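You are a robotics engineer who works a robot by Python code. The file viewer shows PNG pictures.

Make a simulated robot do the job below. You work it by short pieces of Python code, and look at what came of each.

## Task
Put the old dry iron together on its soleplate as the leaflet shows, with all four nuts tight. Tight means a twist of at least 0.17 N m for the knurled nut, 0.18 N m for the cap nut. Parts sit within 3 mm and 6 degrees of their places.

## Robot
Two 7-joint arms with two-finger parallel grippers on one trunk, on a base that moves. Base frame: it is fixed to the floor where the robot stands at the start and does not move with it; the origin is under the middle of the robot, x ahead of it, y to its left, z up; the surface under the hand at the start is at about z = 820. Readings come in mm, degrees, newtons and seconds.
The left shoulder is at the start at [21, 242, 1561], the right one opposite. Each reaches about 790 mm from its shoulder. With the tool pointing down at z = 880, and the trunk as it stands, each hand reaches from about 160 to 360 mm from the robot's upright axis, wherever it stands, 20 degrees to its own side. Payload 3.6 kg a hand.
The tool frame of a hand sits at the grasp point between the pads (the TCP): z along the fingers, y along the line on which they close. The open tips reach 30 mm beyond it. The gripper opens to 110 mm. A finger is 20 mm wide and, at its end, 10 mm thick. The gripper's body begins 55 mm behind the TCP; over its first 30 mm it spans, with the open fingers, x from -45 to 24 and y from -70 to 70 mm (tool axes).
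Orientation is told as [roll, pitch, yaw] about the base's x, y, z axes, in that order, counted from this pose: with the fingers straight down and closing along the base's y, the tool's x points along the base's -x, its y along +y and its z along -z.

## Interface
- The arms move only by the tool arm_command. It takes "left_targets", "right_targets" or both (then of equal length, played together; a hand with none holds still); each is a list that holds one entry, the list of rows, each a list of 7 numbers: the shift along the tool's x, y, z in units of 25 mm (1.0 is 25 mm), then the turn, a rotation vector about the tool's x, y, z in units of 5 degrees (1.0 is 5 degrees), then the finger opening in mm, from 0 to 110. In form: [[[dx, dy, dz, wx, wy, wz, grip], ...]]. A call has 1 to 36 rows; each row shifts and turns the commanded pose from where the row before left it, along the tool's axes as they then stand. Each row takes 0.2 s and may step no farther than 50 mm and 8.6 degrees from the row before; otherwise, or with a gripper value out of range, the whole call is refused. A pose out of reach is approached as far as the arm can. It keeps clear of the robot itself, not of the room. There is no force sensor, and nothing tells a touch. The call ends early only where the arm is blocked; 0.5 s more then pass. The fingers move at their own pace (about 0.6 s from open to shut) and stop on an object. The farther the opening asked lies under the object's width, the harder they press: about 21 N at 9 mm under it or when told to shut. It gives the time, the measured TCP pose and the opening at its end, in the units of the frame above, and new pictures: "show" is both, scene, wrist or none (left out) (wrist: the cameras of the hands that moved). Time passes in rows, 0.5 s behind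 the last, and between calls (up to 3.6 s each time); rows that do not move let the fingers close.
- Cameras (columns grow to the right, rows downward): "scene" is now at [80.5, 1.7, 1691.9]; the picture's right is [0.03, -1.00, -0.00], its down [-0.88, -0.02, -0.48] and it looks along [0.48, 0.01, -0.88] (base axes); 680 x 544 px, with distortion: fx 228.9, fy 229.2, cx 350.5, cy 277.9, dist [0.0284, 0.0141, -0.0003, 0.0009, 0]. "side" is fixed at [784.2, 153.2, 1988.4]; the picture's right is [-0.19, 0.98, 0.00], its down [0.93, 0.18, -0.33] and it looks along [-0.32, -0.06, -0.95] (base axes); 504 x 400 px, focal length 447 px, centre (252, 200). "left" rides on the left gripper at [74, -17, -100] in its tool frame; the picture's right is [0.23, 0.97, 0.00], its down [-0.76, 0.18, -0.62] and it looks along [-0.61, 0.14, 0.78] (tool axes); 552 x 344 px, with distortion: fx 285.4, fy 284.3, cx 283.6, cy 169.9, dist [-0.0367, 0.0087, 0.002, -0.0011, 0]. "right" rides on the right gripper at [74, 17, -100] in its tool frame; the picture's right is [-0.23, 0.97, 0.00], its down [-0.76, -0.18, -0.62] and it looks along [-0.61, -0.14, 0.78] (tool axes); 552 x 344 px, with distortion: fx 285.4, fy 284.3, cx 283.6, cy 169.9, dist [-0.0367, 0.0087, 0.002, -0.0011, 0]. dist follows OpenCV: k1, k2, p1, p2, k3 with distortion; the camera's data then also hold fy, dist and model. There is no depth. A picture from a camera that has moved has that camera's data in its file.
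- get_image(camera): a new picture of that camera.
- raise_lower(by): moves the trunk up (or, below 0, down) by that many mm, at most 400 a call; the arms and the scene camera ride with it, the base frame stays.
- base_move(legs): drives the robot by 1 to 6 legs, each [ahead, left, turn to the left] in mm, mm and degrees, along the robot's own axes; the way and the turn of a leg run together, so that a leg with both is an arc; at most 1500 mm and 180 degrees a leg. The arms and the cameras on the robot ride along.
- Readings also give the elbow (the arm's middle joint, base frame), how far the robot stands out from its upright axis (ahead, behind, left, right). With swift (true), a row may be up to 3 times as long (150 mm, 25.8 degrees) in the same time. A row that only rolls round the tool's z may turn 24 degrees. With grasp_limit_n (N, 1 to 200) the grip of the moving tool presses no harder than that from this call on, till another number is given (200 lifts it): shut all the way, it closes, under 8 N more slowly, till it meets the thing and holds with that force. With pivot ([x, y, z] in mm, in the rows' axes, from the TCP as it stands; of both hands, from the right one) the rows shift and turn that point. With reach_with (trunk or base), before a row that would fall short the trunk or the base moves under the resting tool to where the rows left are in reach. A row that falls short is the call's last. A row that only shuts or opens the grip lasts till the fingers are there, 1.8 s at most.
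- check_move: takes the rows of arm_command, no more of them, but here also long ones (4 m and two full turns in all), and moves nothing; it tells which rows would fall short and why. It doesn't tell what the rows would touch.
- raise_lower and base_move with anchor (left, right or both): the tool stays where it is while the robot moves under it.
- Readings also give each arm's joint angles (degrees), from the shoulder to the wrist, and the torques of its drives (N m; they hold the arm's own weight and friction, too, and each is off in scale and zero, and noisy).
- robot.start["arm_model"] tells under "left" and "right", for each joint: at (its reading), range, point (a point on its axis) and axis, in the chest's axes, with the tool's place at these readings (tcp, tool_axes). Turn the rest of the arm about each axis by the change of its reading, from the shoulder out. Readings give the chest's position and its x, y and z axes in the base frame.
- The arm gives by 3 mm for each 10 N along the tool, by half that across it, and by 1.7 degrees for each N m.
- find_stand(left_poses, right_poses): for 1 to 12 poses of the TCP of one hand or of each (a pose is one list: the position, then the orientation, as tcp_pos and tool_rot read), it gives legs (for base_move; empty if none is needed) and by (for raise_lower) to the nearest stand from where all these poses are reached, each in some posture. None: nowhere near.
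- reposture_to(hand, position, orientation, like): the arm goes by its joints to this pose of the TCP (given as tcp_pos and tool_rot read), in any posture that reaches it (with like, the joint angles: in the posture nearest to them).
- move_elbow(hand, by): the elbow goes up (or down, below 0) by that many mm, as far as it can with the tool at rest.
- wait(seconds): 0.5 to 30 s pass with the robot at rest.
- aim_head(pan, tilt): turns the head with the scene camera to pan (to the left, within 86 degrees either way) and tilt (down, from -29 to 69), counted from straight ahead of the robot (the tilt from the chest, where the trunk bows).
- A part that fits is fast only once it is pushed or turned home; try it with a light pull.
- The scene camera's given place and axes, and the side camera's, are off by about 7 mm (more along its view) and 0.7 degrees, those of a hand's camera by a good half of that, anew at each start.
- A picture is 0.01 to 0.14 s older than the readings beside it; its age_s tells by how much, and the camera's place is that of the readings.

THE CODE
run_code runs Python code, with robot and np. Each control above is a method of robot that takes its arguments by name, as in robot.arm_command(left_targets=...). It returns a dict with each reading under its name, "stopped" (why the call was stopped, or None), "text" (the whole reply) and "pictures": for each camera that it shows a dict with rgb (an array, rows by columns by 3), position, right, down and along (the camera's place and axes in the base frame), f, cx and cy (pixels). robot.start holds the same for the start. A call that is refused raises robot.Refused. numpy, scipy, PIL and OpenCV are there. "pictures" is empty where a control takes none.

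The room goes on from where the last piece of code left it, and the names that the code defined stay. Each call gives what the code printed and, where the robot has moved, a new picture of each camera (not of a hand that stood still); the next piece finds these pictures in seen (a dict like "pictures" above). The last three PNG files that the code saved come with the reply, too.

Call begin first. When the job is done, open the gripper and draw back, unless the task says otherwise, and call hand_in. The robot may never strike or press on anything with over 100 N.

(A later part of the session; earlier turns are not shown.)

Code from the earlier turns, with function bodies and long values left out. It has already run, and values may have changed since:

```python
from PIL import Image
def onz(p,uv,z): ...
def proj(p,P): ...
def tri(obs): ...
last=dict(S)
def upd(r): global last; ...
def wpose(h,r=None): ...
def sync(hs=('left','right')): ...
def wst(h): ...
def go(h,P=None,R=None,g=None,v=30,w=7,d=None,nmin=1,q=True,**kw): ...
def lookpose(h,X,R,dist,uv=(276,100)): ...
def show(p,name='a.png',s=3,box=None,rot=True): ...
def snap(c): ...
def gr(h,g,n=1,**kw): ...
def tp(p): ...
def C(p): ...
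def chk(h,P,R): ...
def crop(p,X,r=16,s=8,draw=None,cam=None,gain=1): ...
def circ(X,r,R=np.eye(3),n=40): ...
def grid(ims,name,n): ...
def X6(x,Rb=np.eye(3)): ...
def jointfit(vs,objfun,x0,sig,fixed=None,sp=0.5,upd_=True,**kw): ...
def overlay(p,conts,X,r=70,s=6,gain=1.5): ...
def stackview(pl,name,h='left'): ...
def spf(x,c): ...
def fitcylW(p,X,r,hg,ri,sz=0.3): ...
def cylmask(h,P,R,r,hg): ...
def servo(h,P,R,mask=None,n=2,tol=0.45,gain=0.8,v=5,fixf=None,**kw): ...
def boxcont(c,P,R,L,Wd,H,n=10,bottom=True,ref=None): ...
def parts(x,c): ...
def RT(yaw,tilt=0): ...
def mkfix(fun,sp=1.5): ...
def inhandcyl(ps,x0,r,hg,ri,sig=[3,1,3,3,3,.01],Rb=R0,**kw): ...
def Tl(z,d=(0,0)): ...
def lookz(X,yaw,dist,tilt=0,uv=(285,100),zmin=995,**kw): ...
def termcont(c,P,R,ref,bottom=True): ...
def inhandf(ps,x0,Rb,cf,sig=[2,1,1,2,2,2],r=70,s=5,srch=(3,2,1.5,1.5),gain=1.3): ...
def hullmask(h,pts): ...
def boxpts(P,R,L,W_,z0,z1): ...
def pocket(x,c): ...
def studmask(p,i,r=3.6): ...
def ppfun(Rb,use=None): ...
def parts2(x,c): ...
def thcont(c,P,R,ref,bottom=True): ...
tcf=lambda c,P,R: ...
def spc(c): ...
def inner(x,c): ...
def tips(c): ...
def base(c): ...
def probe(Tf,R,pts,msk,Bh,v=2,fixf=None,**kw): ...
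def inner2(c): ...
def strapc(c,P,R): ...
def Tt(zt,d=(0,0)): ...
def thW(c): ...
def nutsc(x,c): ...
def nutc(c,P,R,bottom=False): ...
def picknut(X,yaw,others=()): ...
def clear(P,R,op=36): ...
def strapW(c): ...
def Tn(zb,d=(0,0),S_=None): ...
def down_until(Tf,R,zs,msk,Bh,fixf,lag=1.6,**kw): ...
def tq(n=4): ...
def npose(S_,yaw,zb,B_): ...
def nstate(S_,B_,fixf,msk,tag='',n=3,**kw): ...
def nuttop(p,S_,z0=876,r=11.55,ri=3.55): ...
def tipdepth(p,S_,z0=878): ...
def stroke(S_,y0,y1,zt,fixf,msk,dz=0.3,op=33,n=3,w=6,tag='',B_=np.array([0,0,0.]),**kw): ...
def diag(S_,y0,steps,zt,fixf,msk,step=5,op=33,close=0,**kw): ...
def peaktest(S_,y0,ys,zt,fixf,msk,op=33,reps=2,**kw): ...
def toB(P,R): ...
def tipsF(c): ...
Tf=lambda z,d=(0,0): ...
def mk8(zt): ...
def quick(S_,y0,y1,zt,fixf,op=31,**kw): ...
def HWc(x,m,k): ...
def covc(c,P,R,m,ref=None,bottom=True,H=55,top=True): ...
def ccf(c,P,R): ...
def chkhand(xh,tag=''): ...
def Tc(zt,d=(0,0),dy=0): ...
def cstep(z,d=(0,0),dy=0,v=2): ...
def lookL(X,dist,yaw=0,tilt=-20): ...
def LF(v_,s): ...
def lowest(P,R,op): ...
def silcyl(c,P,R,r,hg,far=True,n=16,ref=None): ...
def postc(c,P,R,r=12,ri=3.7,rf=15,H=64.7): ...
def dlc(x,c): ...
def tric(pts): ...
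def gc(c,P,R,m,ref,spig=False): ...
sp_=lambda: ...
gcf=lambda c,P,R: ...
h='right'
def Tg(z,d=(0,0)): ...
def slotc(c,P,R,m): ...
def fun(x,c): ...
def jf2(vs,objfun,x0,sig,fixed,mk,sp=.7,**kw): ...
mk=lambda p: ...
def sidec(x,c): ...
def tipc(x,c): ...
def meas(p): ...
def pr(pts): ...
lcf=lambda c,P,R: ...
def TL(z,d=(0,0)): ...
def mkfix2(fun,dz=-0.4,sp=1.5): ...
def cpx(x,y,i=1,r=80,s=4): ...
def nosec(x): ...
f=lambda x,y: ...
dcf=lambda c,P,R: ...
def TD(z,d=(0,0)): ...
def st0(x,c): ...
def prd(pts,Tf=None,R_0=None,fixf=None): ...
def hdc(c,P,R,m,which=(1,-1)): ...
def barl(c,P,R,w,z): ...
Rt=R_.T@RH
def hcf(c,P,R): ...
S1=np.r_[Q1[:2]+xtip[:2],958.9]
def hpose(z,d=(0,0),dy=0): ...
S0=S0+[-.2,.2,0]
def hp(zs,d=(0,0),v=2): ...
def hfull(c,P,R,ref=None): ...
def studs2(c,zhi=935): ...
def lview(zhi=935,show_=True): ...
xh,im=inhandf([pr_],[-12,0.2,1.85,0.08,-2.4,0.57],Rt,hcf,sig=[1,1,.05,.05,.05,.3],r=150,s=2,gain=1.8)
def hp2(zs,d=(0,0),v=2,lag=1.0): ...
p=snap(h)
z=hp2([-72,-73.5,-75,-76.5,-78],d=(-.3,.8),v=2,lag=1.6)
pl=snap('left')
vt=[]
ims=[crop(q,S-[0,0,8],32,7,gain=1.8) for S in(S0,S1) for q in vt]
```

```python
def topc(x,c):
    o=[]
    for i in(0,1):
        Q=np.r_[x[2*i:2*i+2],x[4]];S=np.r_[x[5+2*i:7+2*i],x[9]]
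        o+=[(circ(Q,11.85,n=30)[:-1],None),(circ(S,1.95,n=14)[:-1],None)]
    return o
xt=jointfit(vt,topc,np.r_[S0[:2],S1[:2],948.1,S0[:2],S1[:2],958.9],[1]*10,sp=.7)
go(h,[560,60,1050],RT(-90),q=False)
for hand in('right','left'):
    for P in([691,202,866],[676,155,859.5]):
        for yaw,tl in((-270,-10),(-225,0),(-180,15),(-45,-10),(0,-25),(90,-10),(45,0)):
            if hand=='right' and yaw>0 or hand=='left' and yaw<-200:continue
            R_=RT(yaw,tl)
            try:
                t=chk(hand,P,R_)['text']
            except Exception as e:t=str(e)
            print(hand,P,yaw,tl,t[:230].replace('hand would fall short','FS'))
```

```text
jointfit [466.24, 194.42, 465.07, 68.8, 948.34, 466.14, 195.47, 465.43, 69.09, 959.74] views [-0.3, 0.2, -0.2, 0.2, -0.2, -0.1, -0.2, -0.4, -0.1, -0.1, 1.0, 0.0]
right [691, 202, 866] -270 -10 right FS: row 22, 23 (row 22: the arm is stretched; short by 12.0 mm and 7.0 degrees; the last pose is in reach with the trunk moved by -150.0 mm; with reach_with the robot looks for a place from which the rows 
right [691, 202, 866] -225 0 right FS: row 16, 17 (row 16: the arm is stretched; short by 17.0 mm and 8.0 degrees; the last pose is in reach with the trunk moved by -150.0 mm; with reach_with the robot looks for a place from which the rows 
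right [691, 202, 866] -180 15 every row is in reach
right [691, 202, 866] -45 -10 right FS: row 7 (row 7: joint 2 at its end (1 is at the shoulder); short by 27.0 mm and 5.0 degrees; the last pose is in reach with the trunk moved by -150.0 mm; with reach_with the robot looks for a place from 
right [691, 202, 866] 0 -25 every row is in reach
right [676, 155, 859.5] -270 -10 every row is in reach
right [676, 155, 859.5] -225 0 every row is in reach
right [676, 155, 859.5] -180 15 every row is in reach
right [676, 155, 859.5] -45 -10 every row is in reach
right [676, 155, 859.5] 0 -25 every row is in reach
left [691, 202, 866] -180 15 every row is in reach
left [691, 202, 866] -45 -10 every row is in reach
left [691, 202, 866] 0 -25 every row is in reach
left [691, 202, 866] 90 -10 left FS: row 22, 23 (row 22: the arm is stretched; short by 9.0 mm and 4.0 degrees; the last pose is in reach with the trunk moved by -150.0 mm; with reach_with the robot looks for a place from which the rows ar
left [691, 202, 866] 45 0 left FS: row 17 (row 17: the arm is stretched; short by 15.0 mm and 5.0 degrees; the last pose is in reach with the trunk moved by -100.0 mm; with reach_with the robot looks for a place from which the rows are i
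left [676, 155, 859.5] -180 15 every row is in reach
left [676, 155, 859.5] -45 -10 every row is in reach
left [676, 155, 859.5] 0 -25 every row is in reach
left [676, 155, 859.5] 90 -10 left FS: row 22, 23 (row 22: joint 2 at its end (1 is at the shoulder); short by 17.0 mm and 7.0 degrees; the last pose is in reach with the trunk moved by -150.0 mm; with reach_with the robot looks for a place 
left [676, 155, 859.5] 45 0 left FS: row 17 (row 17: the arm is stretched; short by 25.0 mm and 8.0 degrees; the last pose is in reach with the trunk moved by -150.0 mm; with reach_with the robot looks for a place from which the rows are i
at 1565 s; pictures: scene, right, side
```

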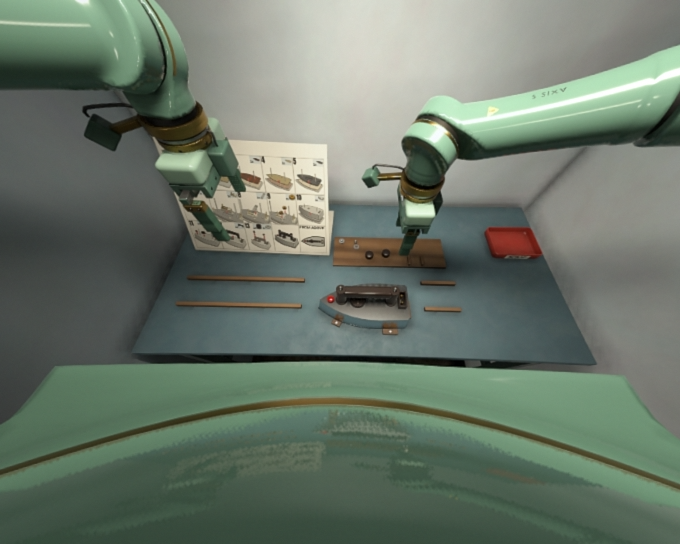

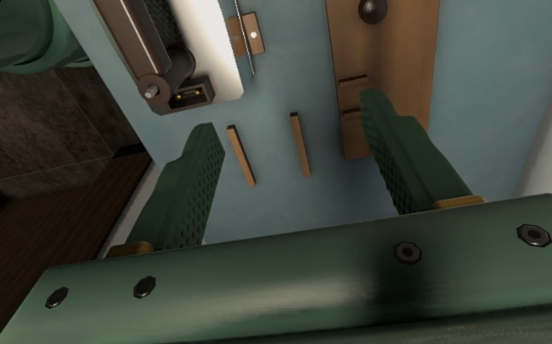

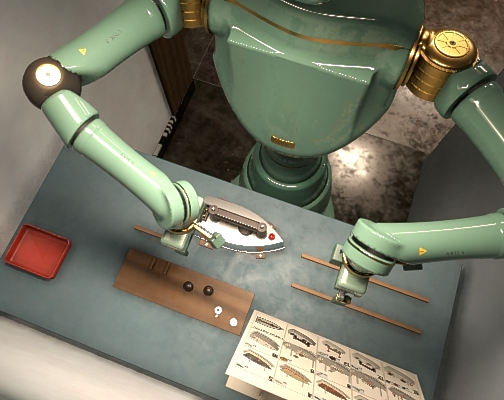

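```python
go(h,[590,60,1075],RT(-180),q=False)
r=upd(robot.base_move(legs=[[30,0,0]]));sync();r=upd(robot.raise_lower(by=-70));sync();wst('left');wst(h)
W1=np.array([676.0,154.7,830.6]);W2=np.array([691.1,201.8,838.5])
def leafclear(P,R,op):
    pts=[]
    for (x0,x1,y,z0,z1) in((-33,24,70,-100,-55),(-45,24,18,-100,-55),(-45,45,45,-250,-100),(-11,11,op/2+19,-55,30)):
        for x in np.linspace(x0,x1,5):
            for yy in np.linspace(-y,y,7):
                for z in np.linspace(z0,z1,5):pts.append([x,yy,z])
    for x in(58,100):
        for yy in(-5,40):
            for z in(-93,-132):pts.append([x,yy,z])
    Q=np.array(pts)@R.T+P
    d1=240-Q[:,1];d2=(642+.554*(Q[:,2]-820)-Q[:,0])*.875;d3=Q[:,2]-1005
    return round(float(np.min(np.maximum(np.maximum(d1,d2),d3))),1)
vw=[]
for yaw,tl,dist,X in((-200,0,205,W1),(-265,0,200,W1+[0,15,0]),(-265,-25,215,W1+[5,20,0])):
    R=RT(yaw,tl);P=lookpose(h,X,R,dist,(285,90));cl=leafclear(P,R,70);t=chk(h,P,R)['text'];print(P,cl,t[:150])
    if cl>15 and 'every' in t:vw.append(lookz(X,yaw,dist,tilt=tl,uv=(285,90),zmin=900));wst(h)
ims=[crop(q,S,28,9,gain=1.3) for S in(W1+[4,2,0],W2) for q in vw];grid(ims,'a.png',len(vw));show(vw[-1],'b.png',3)
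```

```text
left [ 569.84  391.55 1069.3 ] [ -0.1   0.1 -90. ] op 110.0 err [0. 0. 0.] [0. 0. 0.] elb [ 431.68  643.37 1265.6 ] q [ 103   52  -94  119  129 -108   12]
right [ 618.27   58.22 1005.1 ] [ -0.1   0.1 179.7] op 69.8 err [0. 0. 0.] [0. 0. 0.] elb [ 499.32 -201.26 1241.6 ] q [  97   31  -99  102 -121   98   42]
[679.16 153.43 919.65] 24.1 every row is in reach
right [678.88 152.79 920.5 ] [  0.1  -0.3 159.8] op 69.8 err [-0.28 -0.63  0.85] [ 0.01  0.32 -0.2 ] elb [ 525.43  -80.41 1177.9 ] q [  85    8  -98   69 -124   93   55]
[676.43 168.22 915.04] 28.6 every row is in reach
right [675.52 167.45 913.5 ] [ 0.3  0.2 94.9] op 69.8 err [-0.91 -0.77 -1.54] [-0.23  0.28 -0.1 ] elb [ 516.07  -68.74 1153.5 ] q [  80    6  -91   67 -134   98  117]
[684.24 126.76 916.63] 86.0 every row is in reach
right [684.55 126.26 914.5 ] [ -0.2 -24.8  95.1] op 69.8 err [ 0.31 -0.51 -2.13] [-0.18 -0.2   0.02] elb [ 485.06 -154.02 1105.9 ] q [  68   22  -73   76 -123   85  107]
at 1575 s; pictures: scene, right, left, side, a.png, b.png
```

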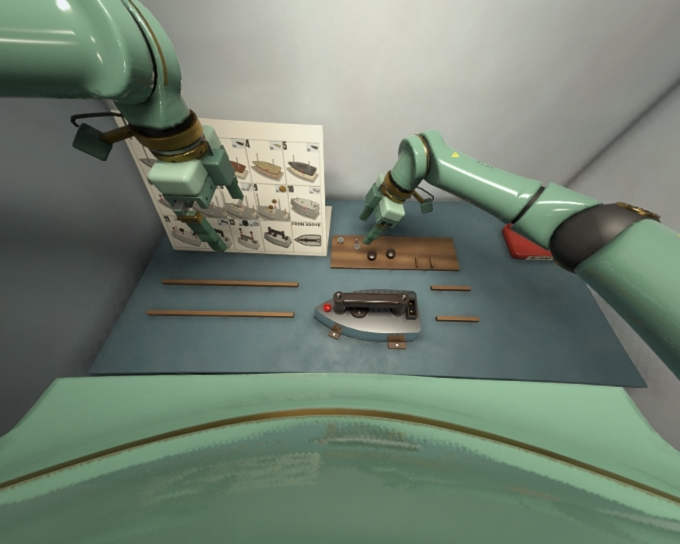

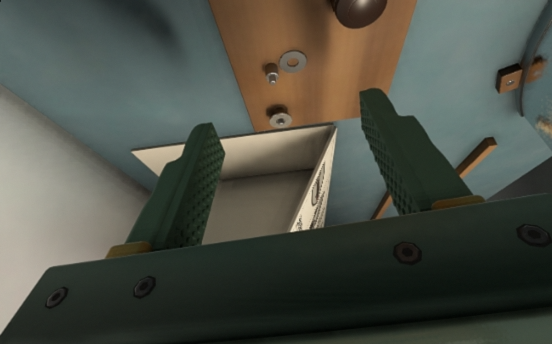

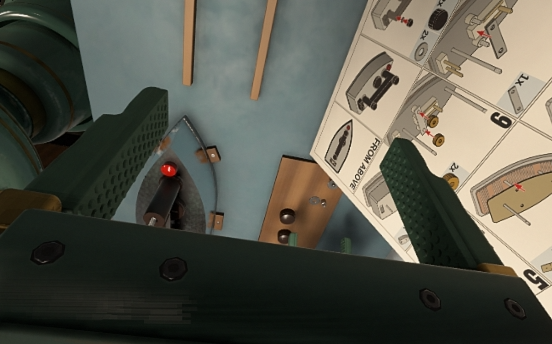

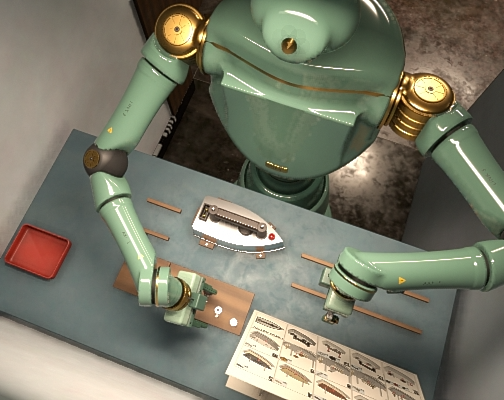

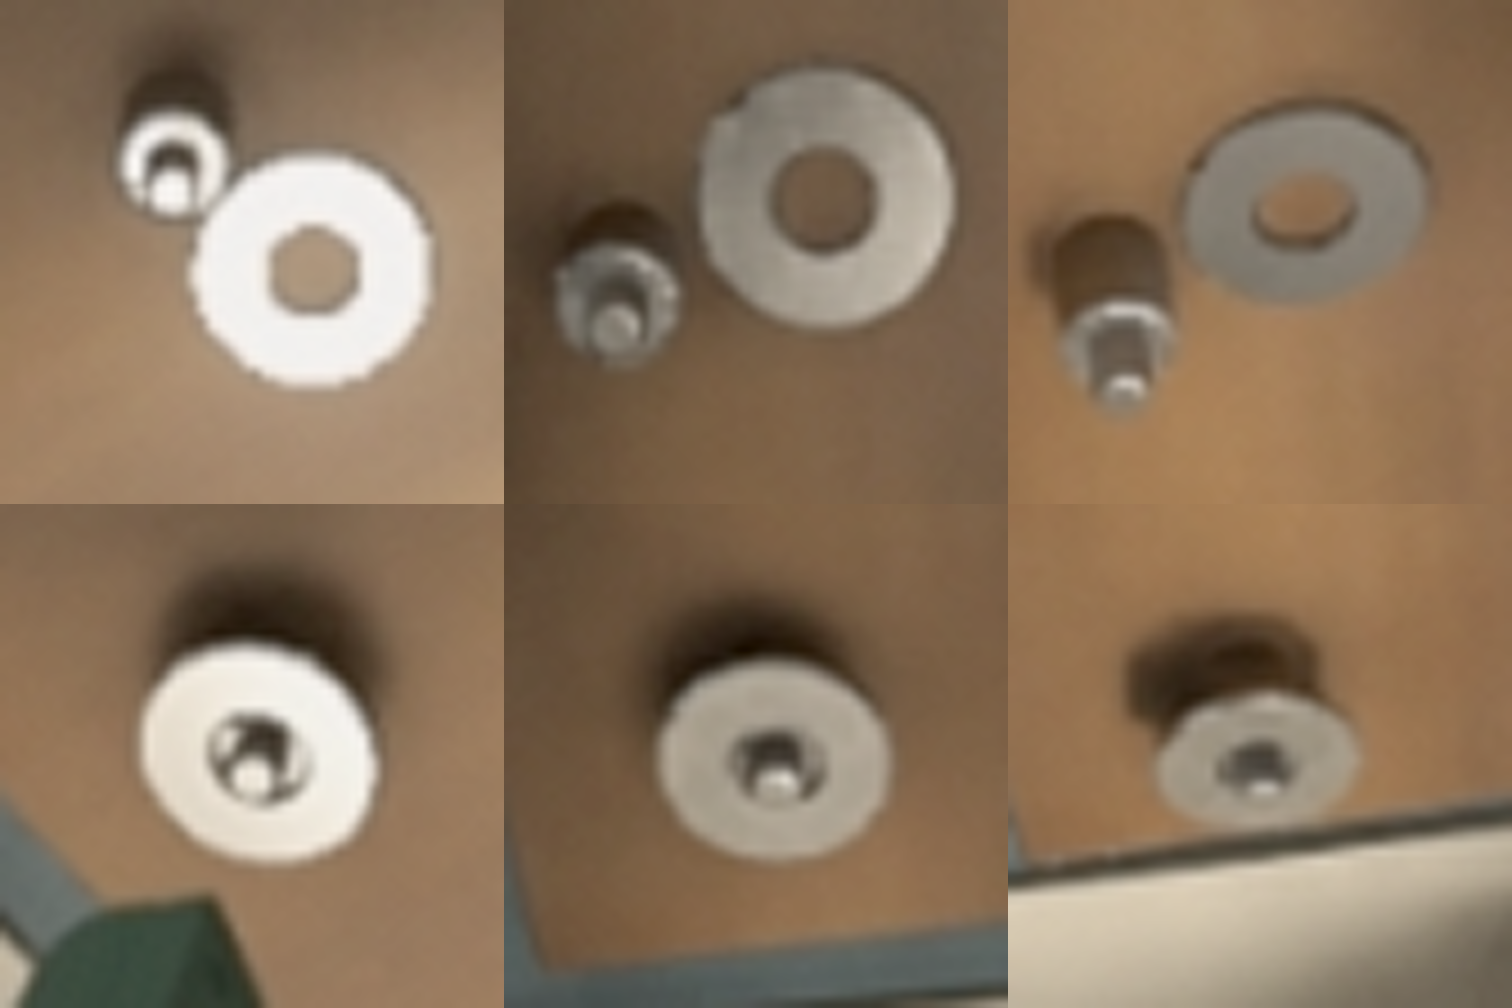

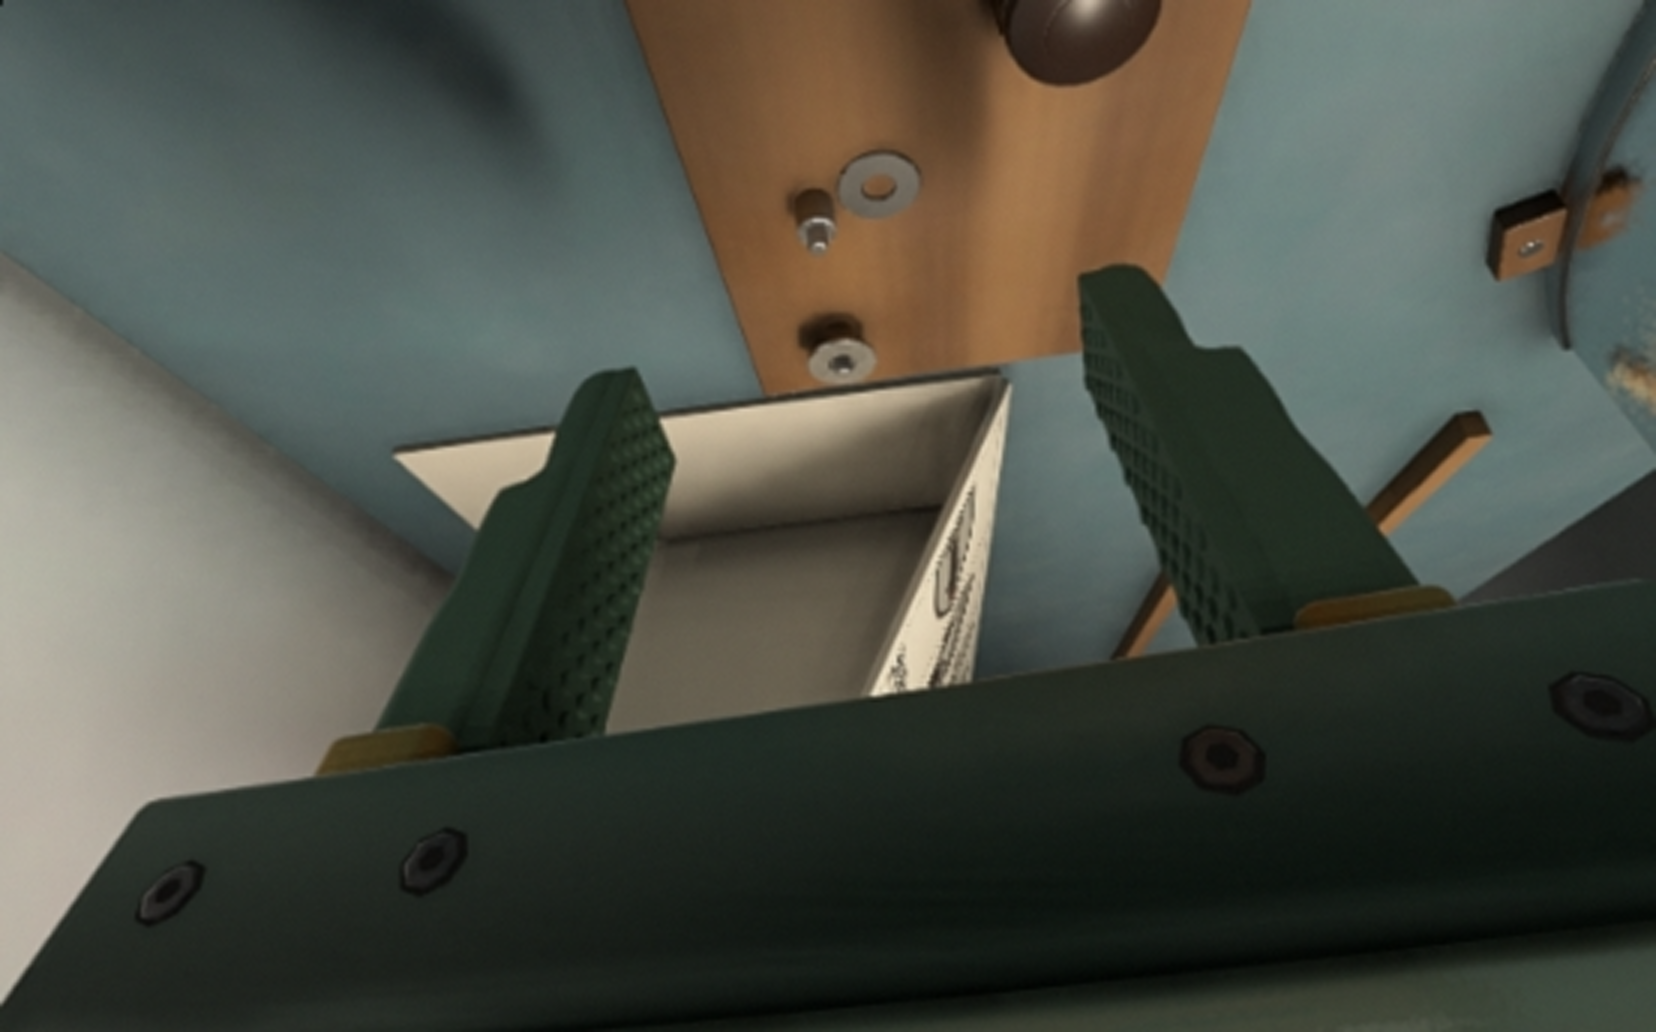

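```python
def wc(x,c):
    return [(circ(x[0:3],x[9],n=30)[:-1],None),(circ(x[0:3],x[10],n=16)[:-1],None),(circ(x[3:6],x[9],n=30)[:-1],None),(circ(x[6:9],x[11],n=16)[:-1],None)]
PGe,e=tri([(C(q),np.round(proj(C(q),W1+[4,2,0]))-28+(np.array(uv)+.5)/9-.5) for q,uv in zip(vw,[(173,163),(619-504,300),(1120-1008,340)])]);print(PGe,e)
xw=jointfit(vw,wc,np.r_[W1,W2,PGe,8.85,3.6,4.0],[1.5]*9+[.3]*3,sp=.6)
W1=xw[:3].copy();W2=xw[3:6].copy();PGe=xw[6:9].copy()
d=PGe-W1;print('peg dir',np.degrees(np.arctan2(d[1],d[0])),np.hypot(d[0],d[1]))
ims=[crop(q,S,28,9,draw=[a for a,_ in wc(xw,None)],gain=1.3) for S in(W1+[4,2,0],W2) for q in vw];grid(ims,'a.png',len(vw))
c=C(vw[2]);print('leaflet base edge',[onz(c,np.array(uv)/3,822).round(0) for uv in((400,450),(700,410),(998,372))])
for yaw,tl in((-270,0),(-270,-10),(-255,-8),(-285,-8)):
    R=RT(yaw,tl);P=W2-R@[0,0,27];print(yaw,tl,leafclear(P,R,30),leafclear(P+[0,0,40],R,30),chk(h,P,R)['text'][:150])
```

```text
[690.46 156.47 836.77] [0.7, 1.1, 0.7]
jointfit [676.26, 154.14, 829.91, 691.07, 201.58, 839.13, 690.52, 156.49, 836.76, 8.76, 3.71, 3.63] views [-0.1, 0.3, 0.0, 0.8, 0.2, -0.2, -0.3, -0.4, 0.2]
peg dir 9.360261851720516 14.45020450305554
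leaflet base edge [array([835., 236., 822.]), array([738., 239., 822.]), array([646., 241., 822.])]
-270 0 -6.6 5.4 every row is in reach
-270 -10 8.3 12.9 every row is in reach
-255 -8 -0.2 -0.2 every row is in reach
-285 -8 6.3 10.5 every row is in reach
at 1575 s; pictures: scene, side, a.png
```

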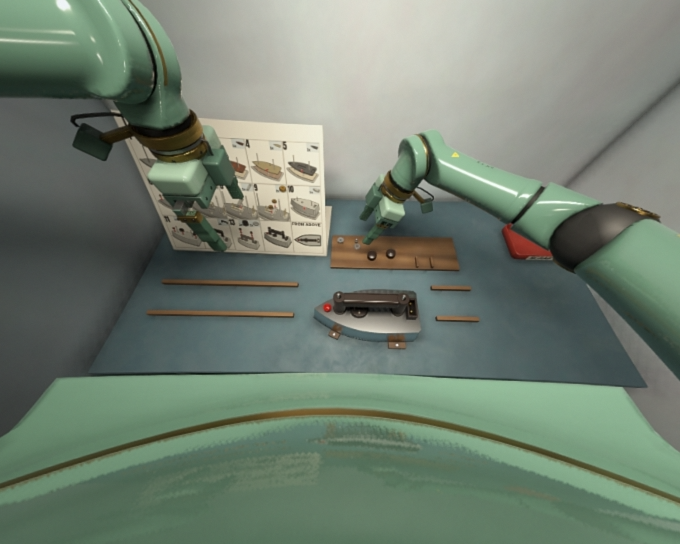

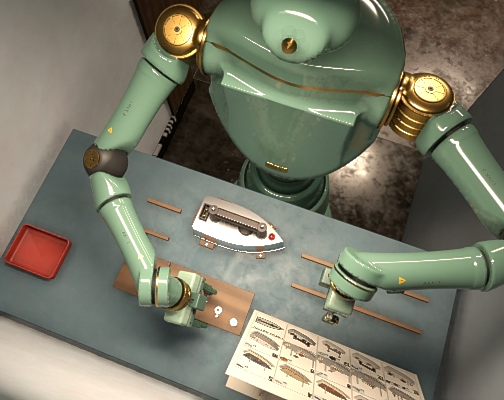

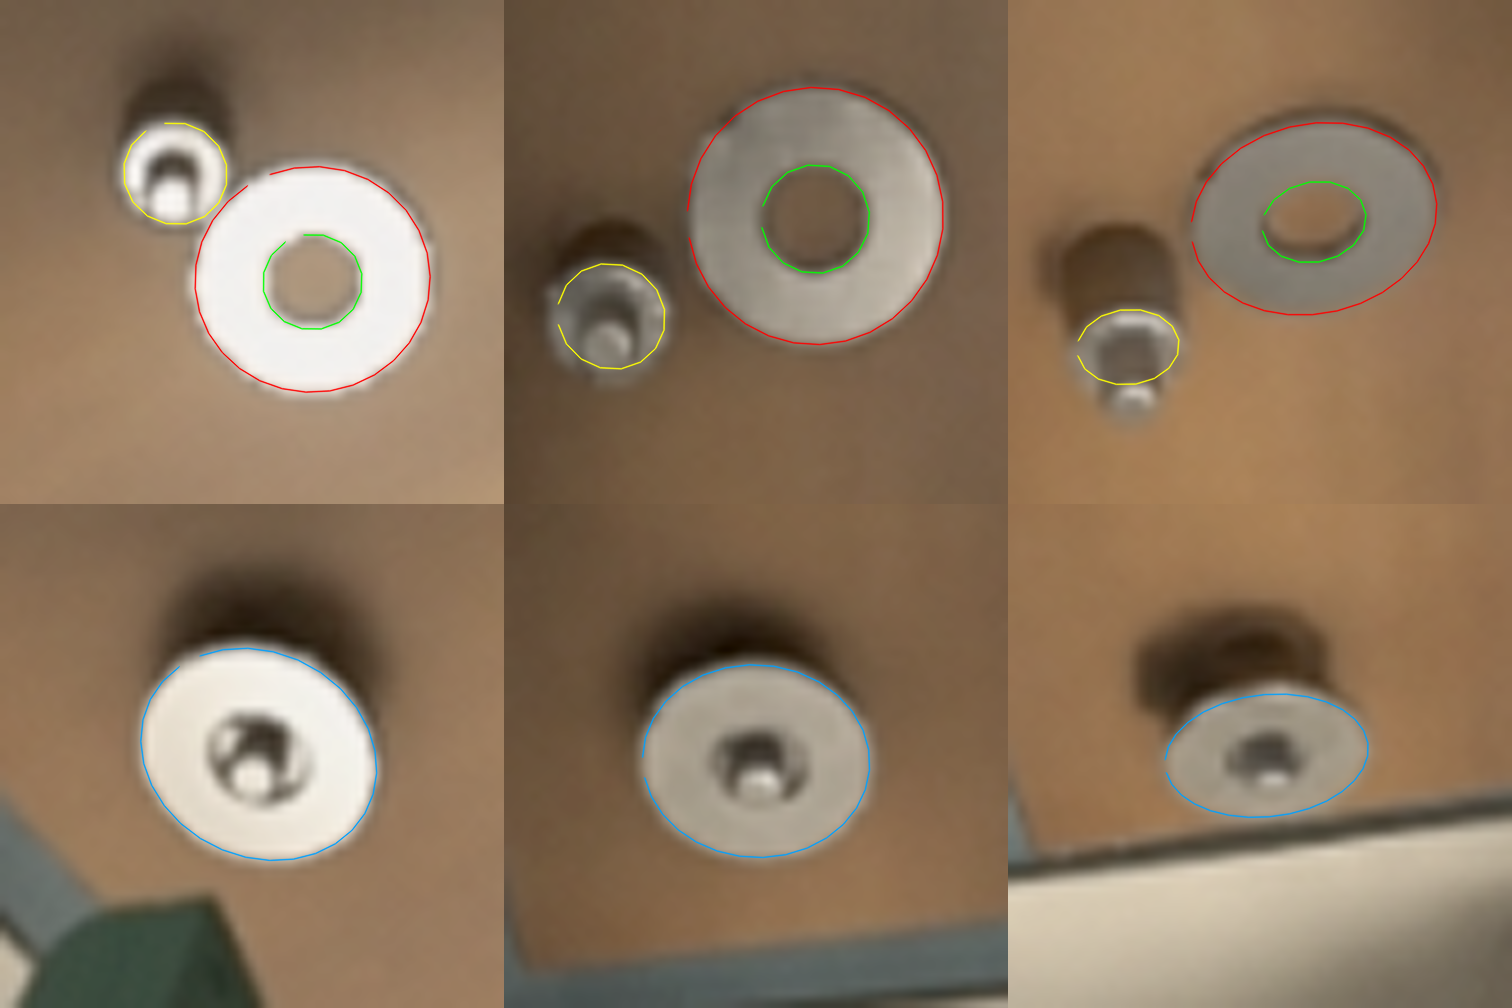

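```python
wr=xw[9];wi=xw[10]
w1fix=mkfix2(lambda c:[(circ(W1,wr,n=30)[:-1],None),(circ(W1,wi,n=16)[:-1],None)],dz=0)
R=RT(-171);PW=np.r_[W1[:2],858.4]
print(leafclear(PW,R,26),leafclear(PW+[0,0,60],R,26),chk(h,PW,R)['text'])
go(h,[670,135,935],RT(-230),g=27,v=20,q=False);go(h,PW+[0,0,55],R,v=20)
p=servo(h,PW+[0,0,20],R,n=2,fixf=w1fix,v=12)
p=servo(h,PW+[0,0,4],R,n=3,fixf=w1fix,v=6)
for z in(2.5,1.5,.5,-.5,-1.5):
    go(h,PW+[0,0,z],R,v=2,q=False);p=snap(h);p['fx']=w1fix(p);print('  ',z,last['right_joint torques'],'W in tool',(tp(p)[1].T@(W1-tp(p)[0])).round(2))
    if tp(p)[0][2]-PW[2]-z>1.6:break
im=overlay(p,p['fx'],W1,r=70,s=7,gain=1.4);Image.fromarray(im).save('a.png')
```

```text
13.0 33.2 every row is in reach
right [677.2  153.13 912.6 ] [  -0.1   -0.2 -171.1] op 27.1 err [ 0.94 -1.   -0.8 ] [ 0.07  0.21 -0.1 ] elb [ 523.74  -79.97 1179.2 ] q [  86    8 -101   70 -121   90   28]
fix [-1.0, -0.83, 0.0] tool-cmd [-0.44, 0.67, -2.7] [0.1, 0.35, 0.04]
fix [-0.66, -0.45, 0.0] tool-cmd [-0.12, 0.35, 0.1] [0.19, -0.23, -0.07]
fix [0.71, -0.43, 0.0] tool-cmd [0.98, -0.37, 1.2] [0.17, -0.11, -0.04]
fix [-0.48, -0.23, 0.0] tool-cmd [-0.52, 0.05, -0.1] [-0.35, -0.09, -0.08]
fix [-0.06, 0.11, 0.0] tool-cmd [0.12, -0.1, 0.3] [0.19, -0.11, -0.03]
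fix [0.07, 0.17, 0.0] tool-cmd [-0.27, 0.06, 0.1] [0.15, -0.04, -0.0]
   2.5 [17.46, -2.51, 5.48, 0.78, -0.19, -0.14, -0.04] W in tool [ 0.23  0.18 31.09]
fix [-0.01, 0.1, 0.0] tool-cmd [-0.37, -0.52, 0.3] [0.18, -0.09, -0.02]
   1.5 [16.78, -2.24, 5.17, 0.7, -0.17, -0.19, -0.07] W in tool [ 0.38 -0.37 30.29]
fix [-0.39, -0.64, 0.0] tool-cmd [-0.81, -0.69, -0.2] [0.22, -0.01, -0.05]
   0.5 [16.94, -2.13, 5.49, 1.09, -0.16, -0.24, -0.07] W in tool [ 0.89 -0.45 28.79]
fix [0.66, -0.46, 0.0] tool-cmd [0.61, -0.86, 1.1] [0.19, -0.02, -0.08]
   -0.5 [16.45, -3.2, 5.35, 0.56, -0.05, -0.11, -0.1] W in tool [-0.5  -0.85 29.09]
fix [0.66, -0.47, 0.0] tool-cmd [0.64, -0.83, 2.1] [0.11, -0.02, -0.08]
   -1.5 [15.83, -3.11, 4.69, 0.48, -0.18, -0.32, -0.07] W in tool [-0.53 -0.86 29.09]
at 1587 s; pictures: scene, right, side, a.png
```

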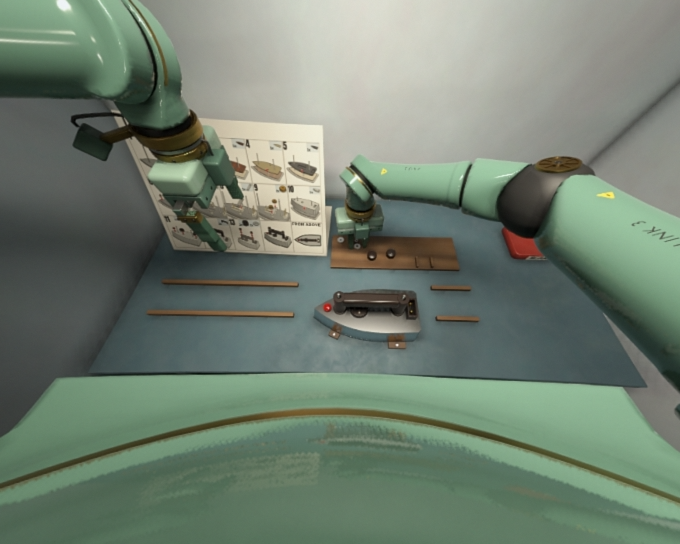

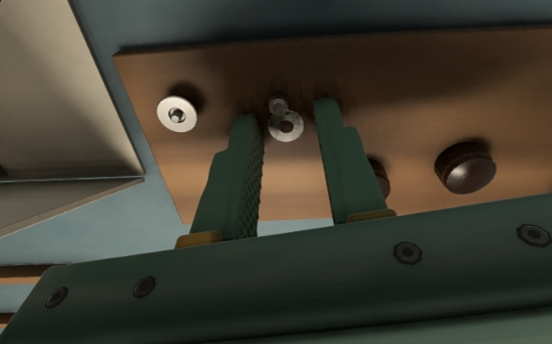

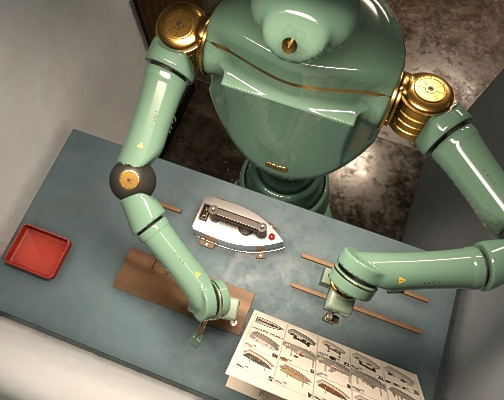

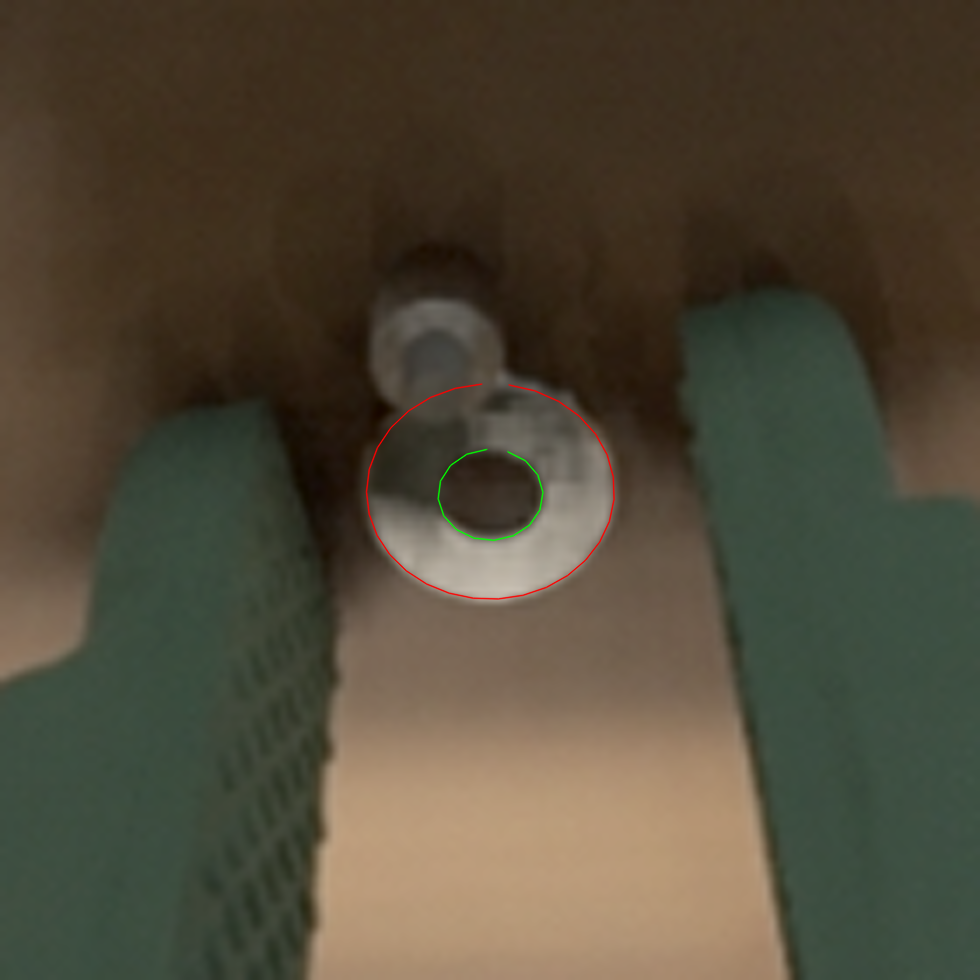

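```python
go(h,PW+[0,0,-.4],R,v=2,q=False)
gr(h,0,grasp_limit_n=7);gr(h,0,n=2,grasp_limit_n=10)
p1=snap(h);go(h,d=(0,0,4),v=1.5);p2=snap(h)
Rt=R.T;xh=np.array([0,0,28.8,0,0,0.])
wcf=lambda c,P,R:[(circ(P,wr,R,36)[:-1],None),(circ(P,wi,R,20)[:-1],None)]
ims=[]
for q in(p1,p2):
    x,im=inhandf([q],xh,Rt,wcf,sig=[1.5,1,.5,2,5,.01],r=45,s=8,gain=1.4);ims.append(im)
grid(ims,'a.png',2)
```

```text
opening 16.5
opening 16.0
right [676.34 154.11 861.7 ] [  -0.1   -0.3 -170.8] op 16.0 err [ 0.08 -0.03 -0.3 ] [0.05 0.31 0.2 ] elb [ 516.82  -69.64 1150.1 ] q [  81    6 -102   63 -122   85   27]
edgefit [1.01, -0.07, 28.96, 2.77, 0.81, 0.0] n 37 med 0.24 sd [0.31, 0.13, 0.54, 2.85, 1.35, 0.01]
edgefit [1.53, -0.06, 28.95, 0.5, -6.04, -0.0] n 35 med 0.41 sd [0.31, 0.17, 0.55, 1.92, 1.85, 0.01]
at 1590 s; pictures: scene, right, side, a.png
```

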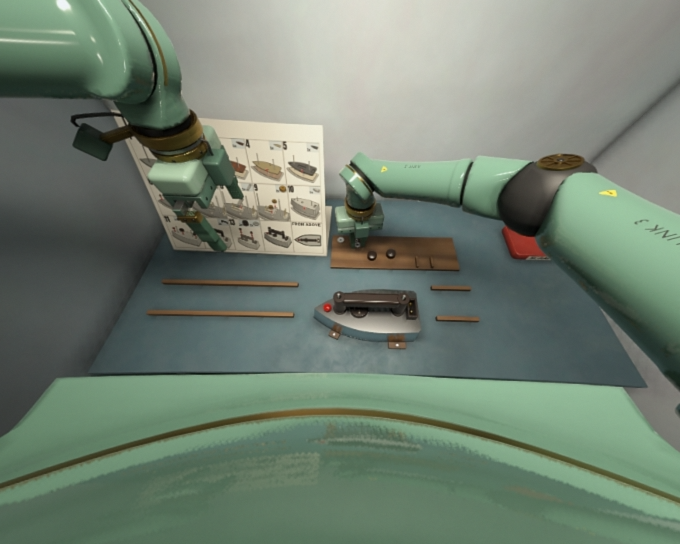

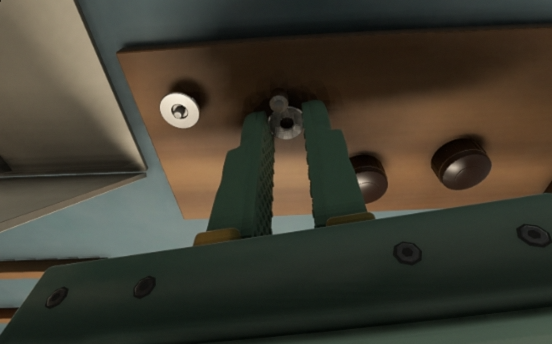

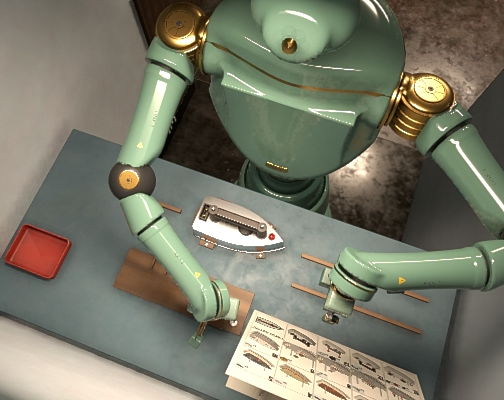

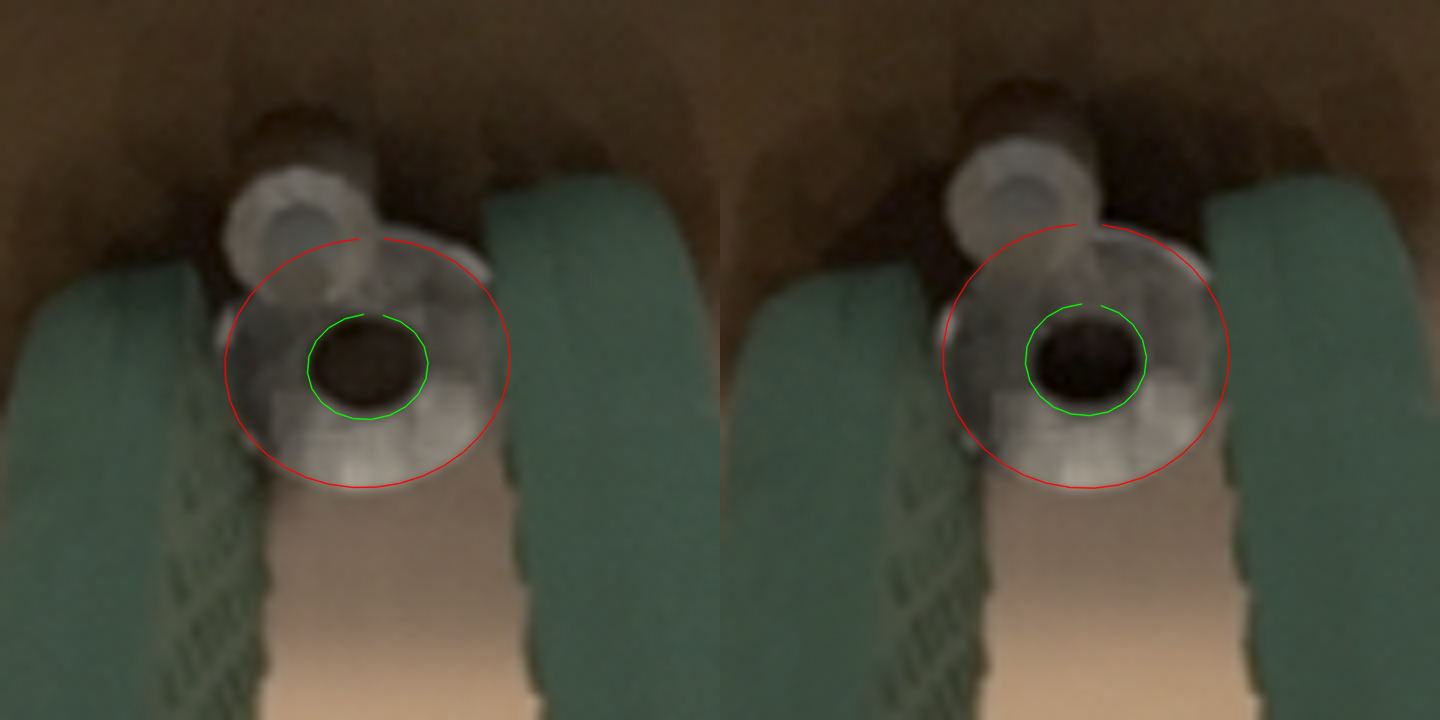

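```python
go(h,d=(-1.5,0,1),v=1.5,q=False)
gr(h,0,n=3,grasp_limit_n=6);r=upd(robot.wait(seconds=3));print(r['right_opening']);p3=snap(h)
go(h,d=(-4,0,14),v=4,q=False);p4=snap(h);print(last['right_opening'])
def wcf(c,P,R):
    a=np.linspace(-1.2,1.2,14);d=R.T@(c['position']-P);a0=np.arctan2(d[1],d[0])
    ring=lambda r,a:np.c_[r*np.cos(a),r*np.sin(a),0*a]@R.T
    return [(P+ring(8.9,a+a0+np.pi),None),(P+ring(8.9,a+a0)-R[:,2]*1.5,None),(P+ring(3.6,a+a0),None),(P+ring(3.6,a+a0+np.pi)-R[:,2]*1.5,None)]
ims=[]
for q in(p2,p3,p4):
    x,im=inhandf([q],[.8,0,28.6,0,0,0],Rt,wcf,sig=[1.5,1,.3,2,5,.01],r=35,s=9,gain=1.4);ims.append(im)
grid(ims,'a.png',3)
```

```text
opening 16.4
16.4
16.4
edgefit [1.08, 0.05, 28.62, 1.61, 0.93, -0.0] n 42 med 0.16 sd [0.17, 0.1, 0.3, 1.87, 1.19, 0.01]
edgefit [1.17, 0.04, 28.61, 1.65, 1.34, -0.0] n 45 med 0.21 sd [0.17, 0.1, 0.3, 2.05, 1.13, 0.01]
edgefit [1.12, 0.08, 28.62, 0.35, -3.61, 0.0] n 46 med 0.22 sd [0.17, 0.1, 0.3, 1.62, 1.67, 0.01]
at 1596 s; pictures: scene, right, side, a.png
```

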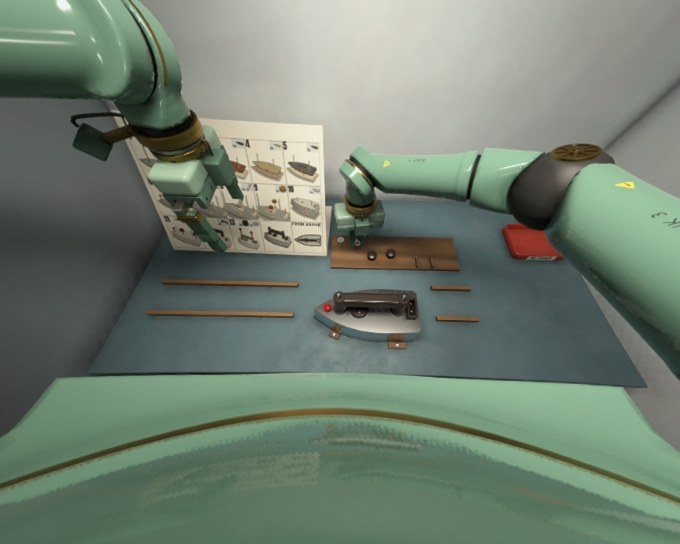

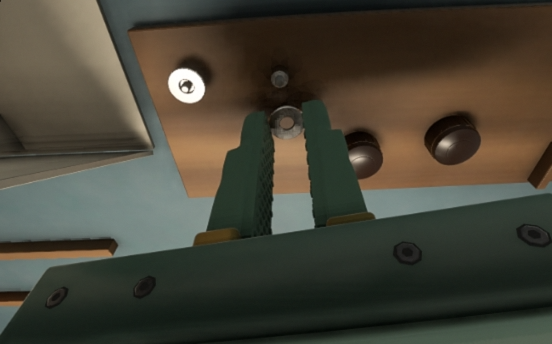

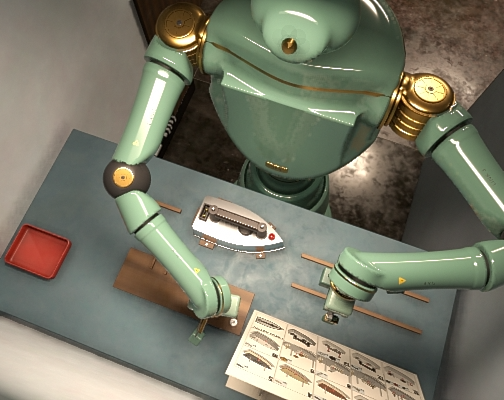

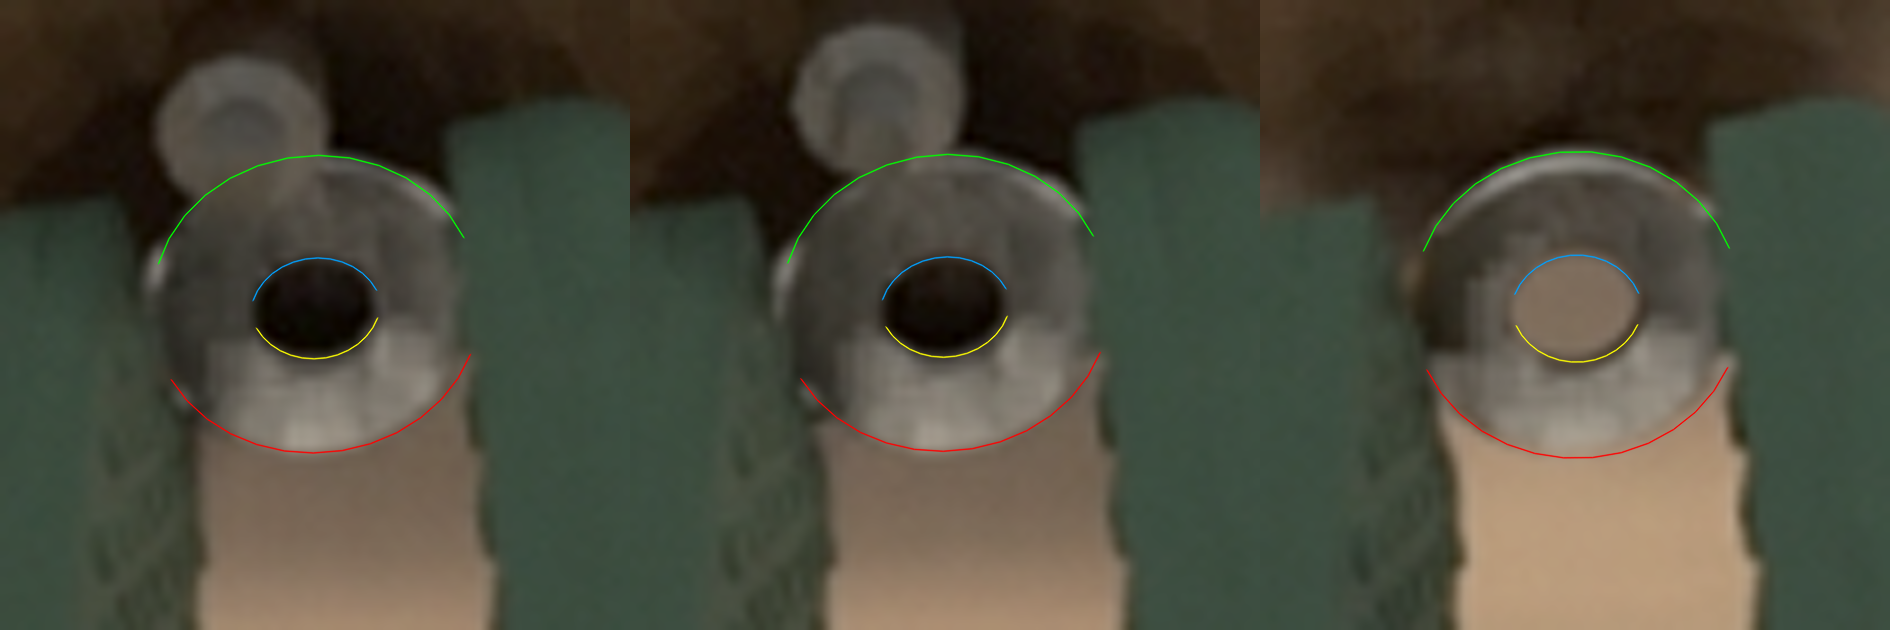

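```python
xh=np.array([1.12,0.05,28.6,0,0,0.]);Bh=xh[:3]+[0,0,1.5]
SA=np.r_[xt[5:7],959.2];SB=np.r_[xt[7:9],959.2];PA=np.r_[xt[0:2],948.2];PB=np.r_[xt[2:4],948.2]
def TW(z,d=(0,0)):return SS+[d[0],d[1],z]-R@Bh
SS=SA
print(chk(h,TW(25),R)['text'],chk(h,TW(-10),R)['text'])
go(h,[640,160,925],v=8,q=False);go(h,[570,180,1005],v=12,q=False);go(h,TW(25),R,v=12)
Ph,Rh=X6(xh,Rt);wm=cylmask(h,Ph,Rh,9.3,1.6)
p=snap(h);x,im=inhandf([p],xh,Rt,wcf,sig=[1.5,1,.3,2,5,.01],r=35,s=9,gain=1.4)
Image.fromarray(crop(p,SA,60,8,draw=[circ(SA,1.95),circ(PA,11.85)],gain=1.5)).save('a.png')
```

```text
every row is in reach every row is in reach
right [ 464.58  194.53 1014.1 ] [  -0.1   -0.2 -170.9] op 16.4 err [-0.44 -0.82 -0.2 ] [0.07 0.21 0.1 ] elb [ 528.15  -86.66 1222.9 ] q [  94    9  -95  118 -127  104   67]
edgefit [1.3, -0.02, 28.62, 3.9, -0.41, 0.0] n 45 med 0.06 sd [0.17, 0.08, 0.3, 1.73, 1.0, 0.01]
at 1602 s; pictures: scene, right, side, a.png
```

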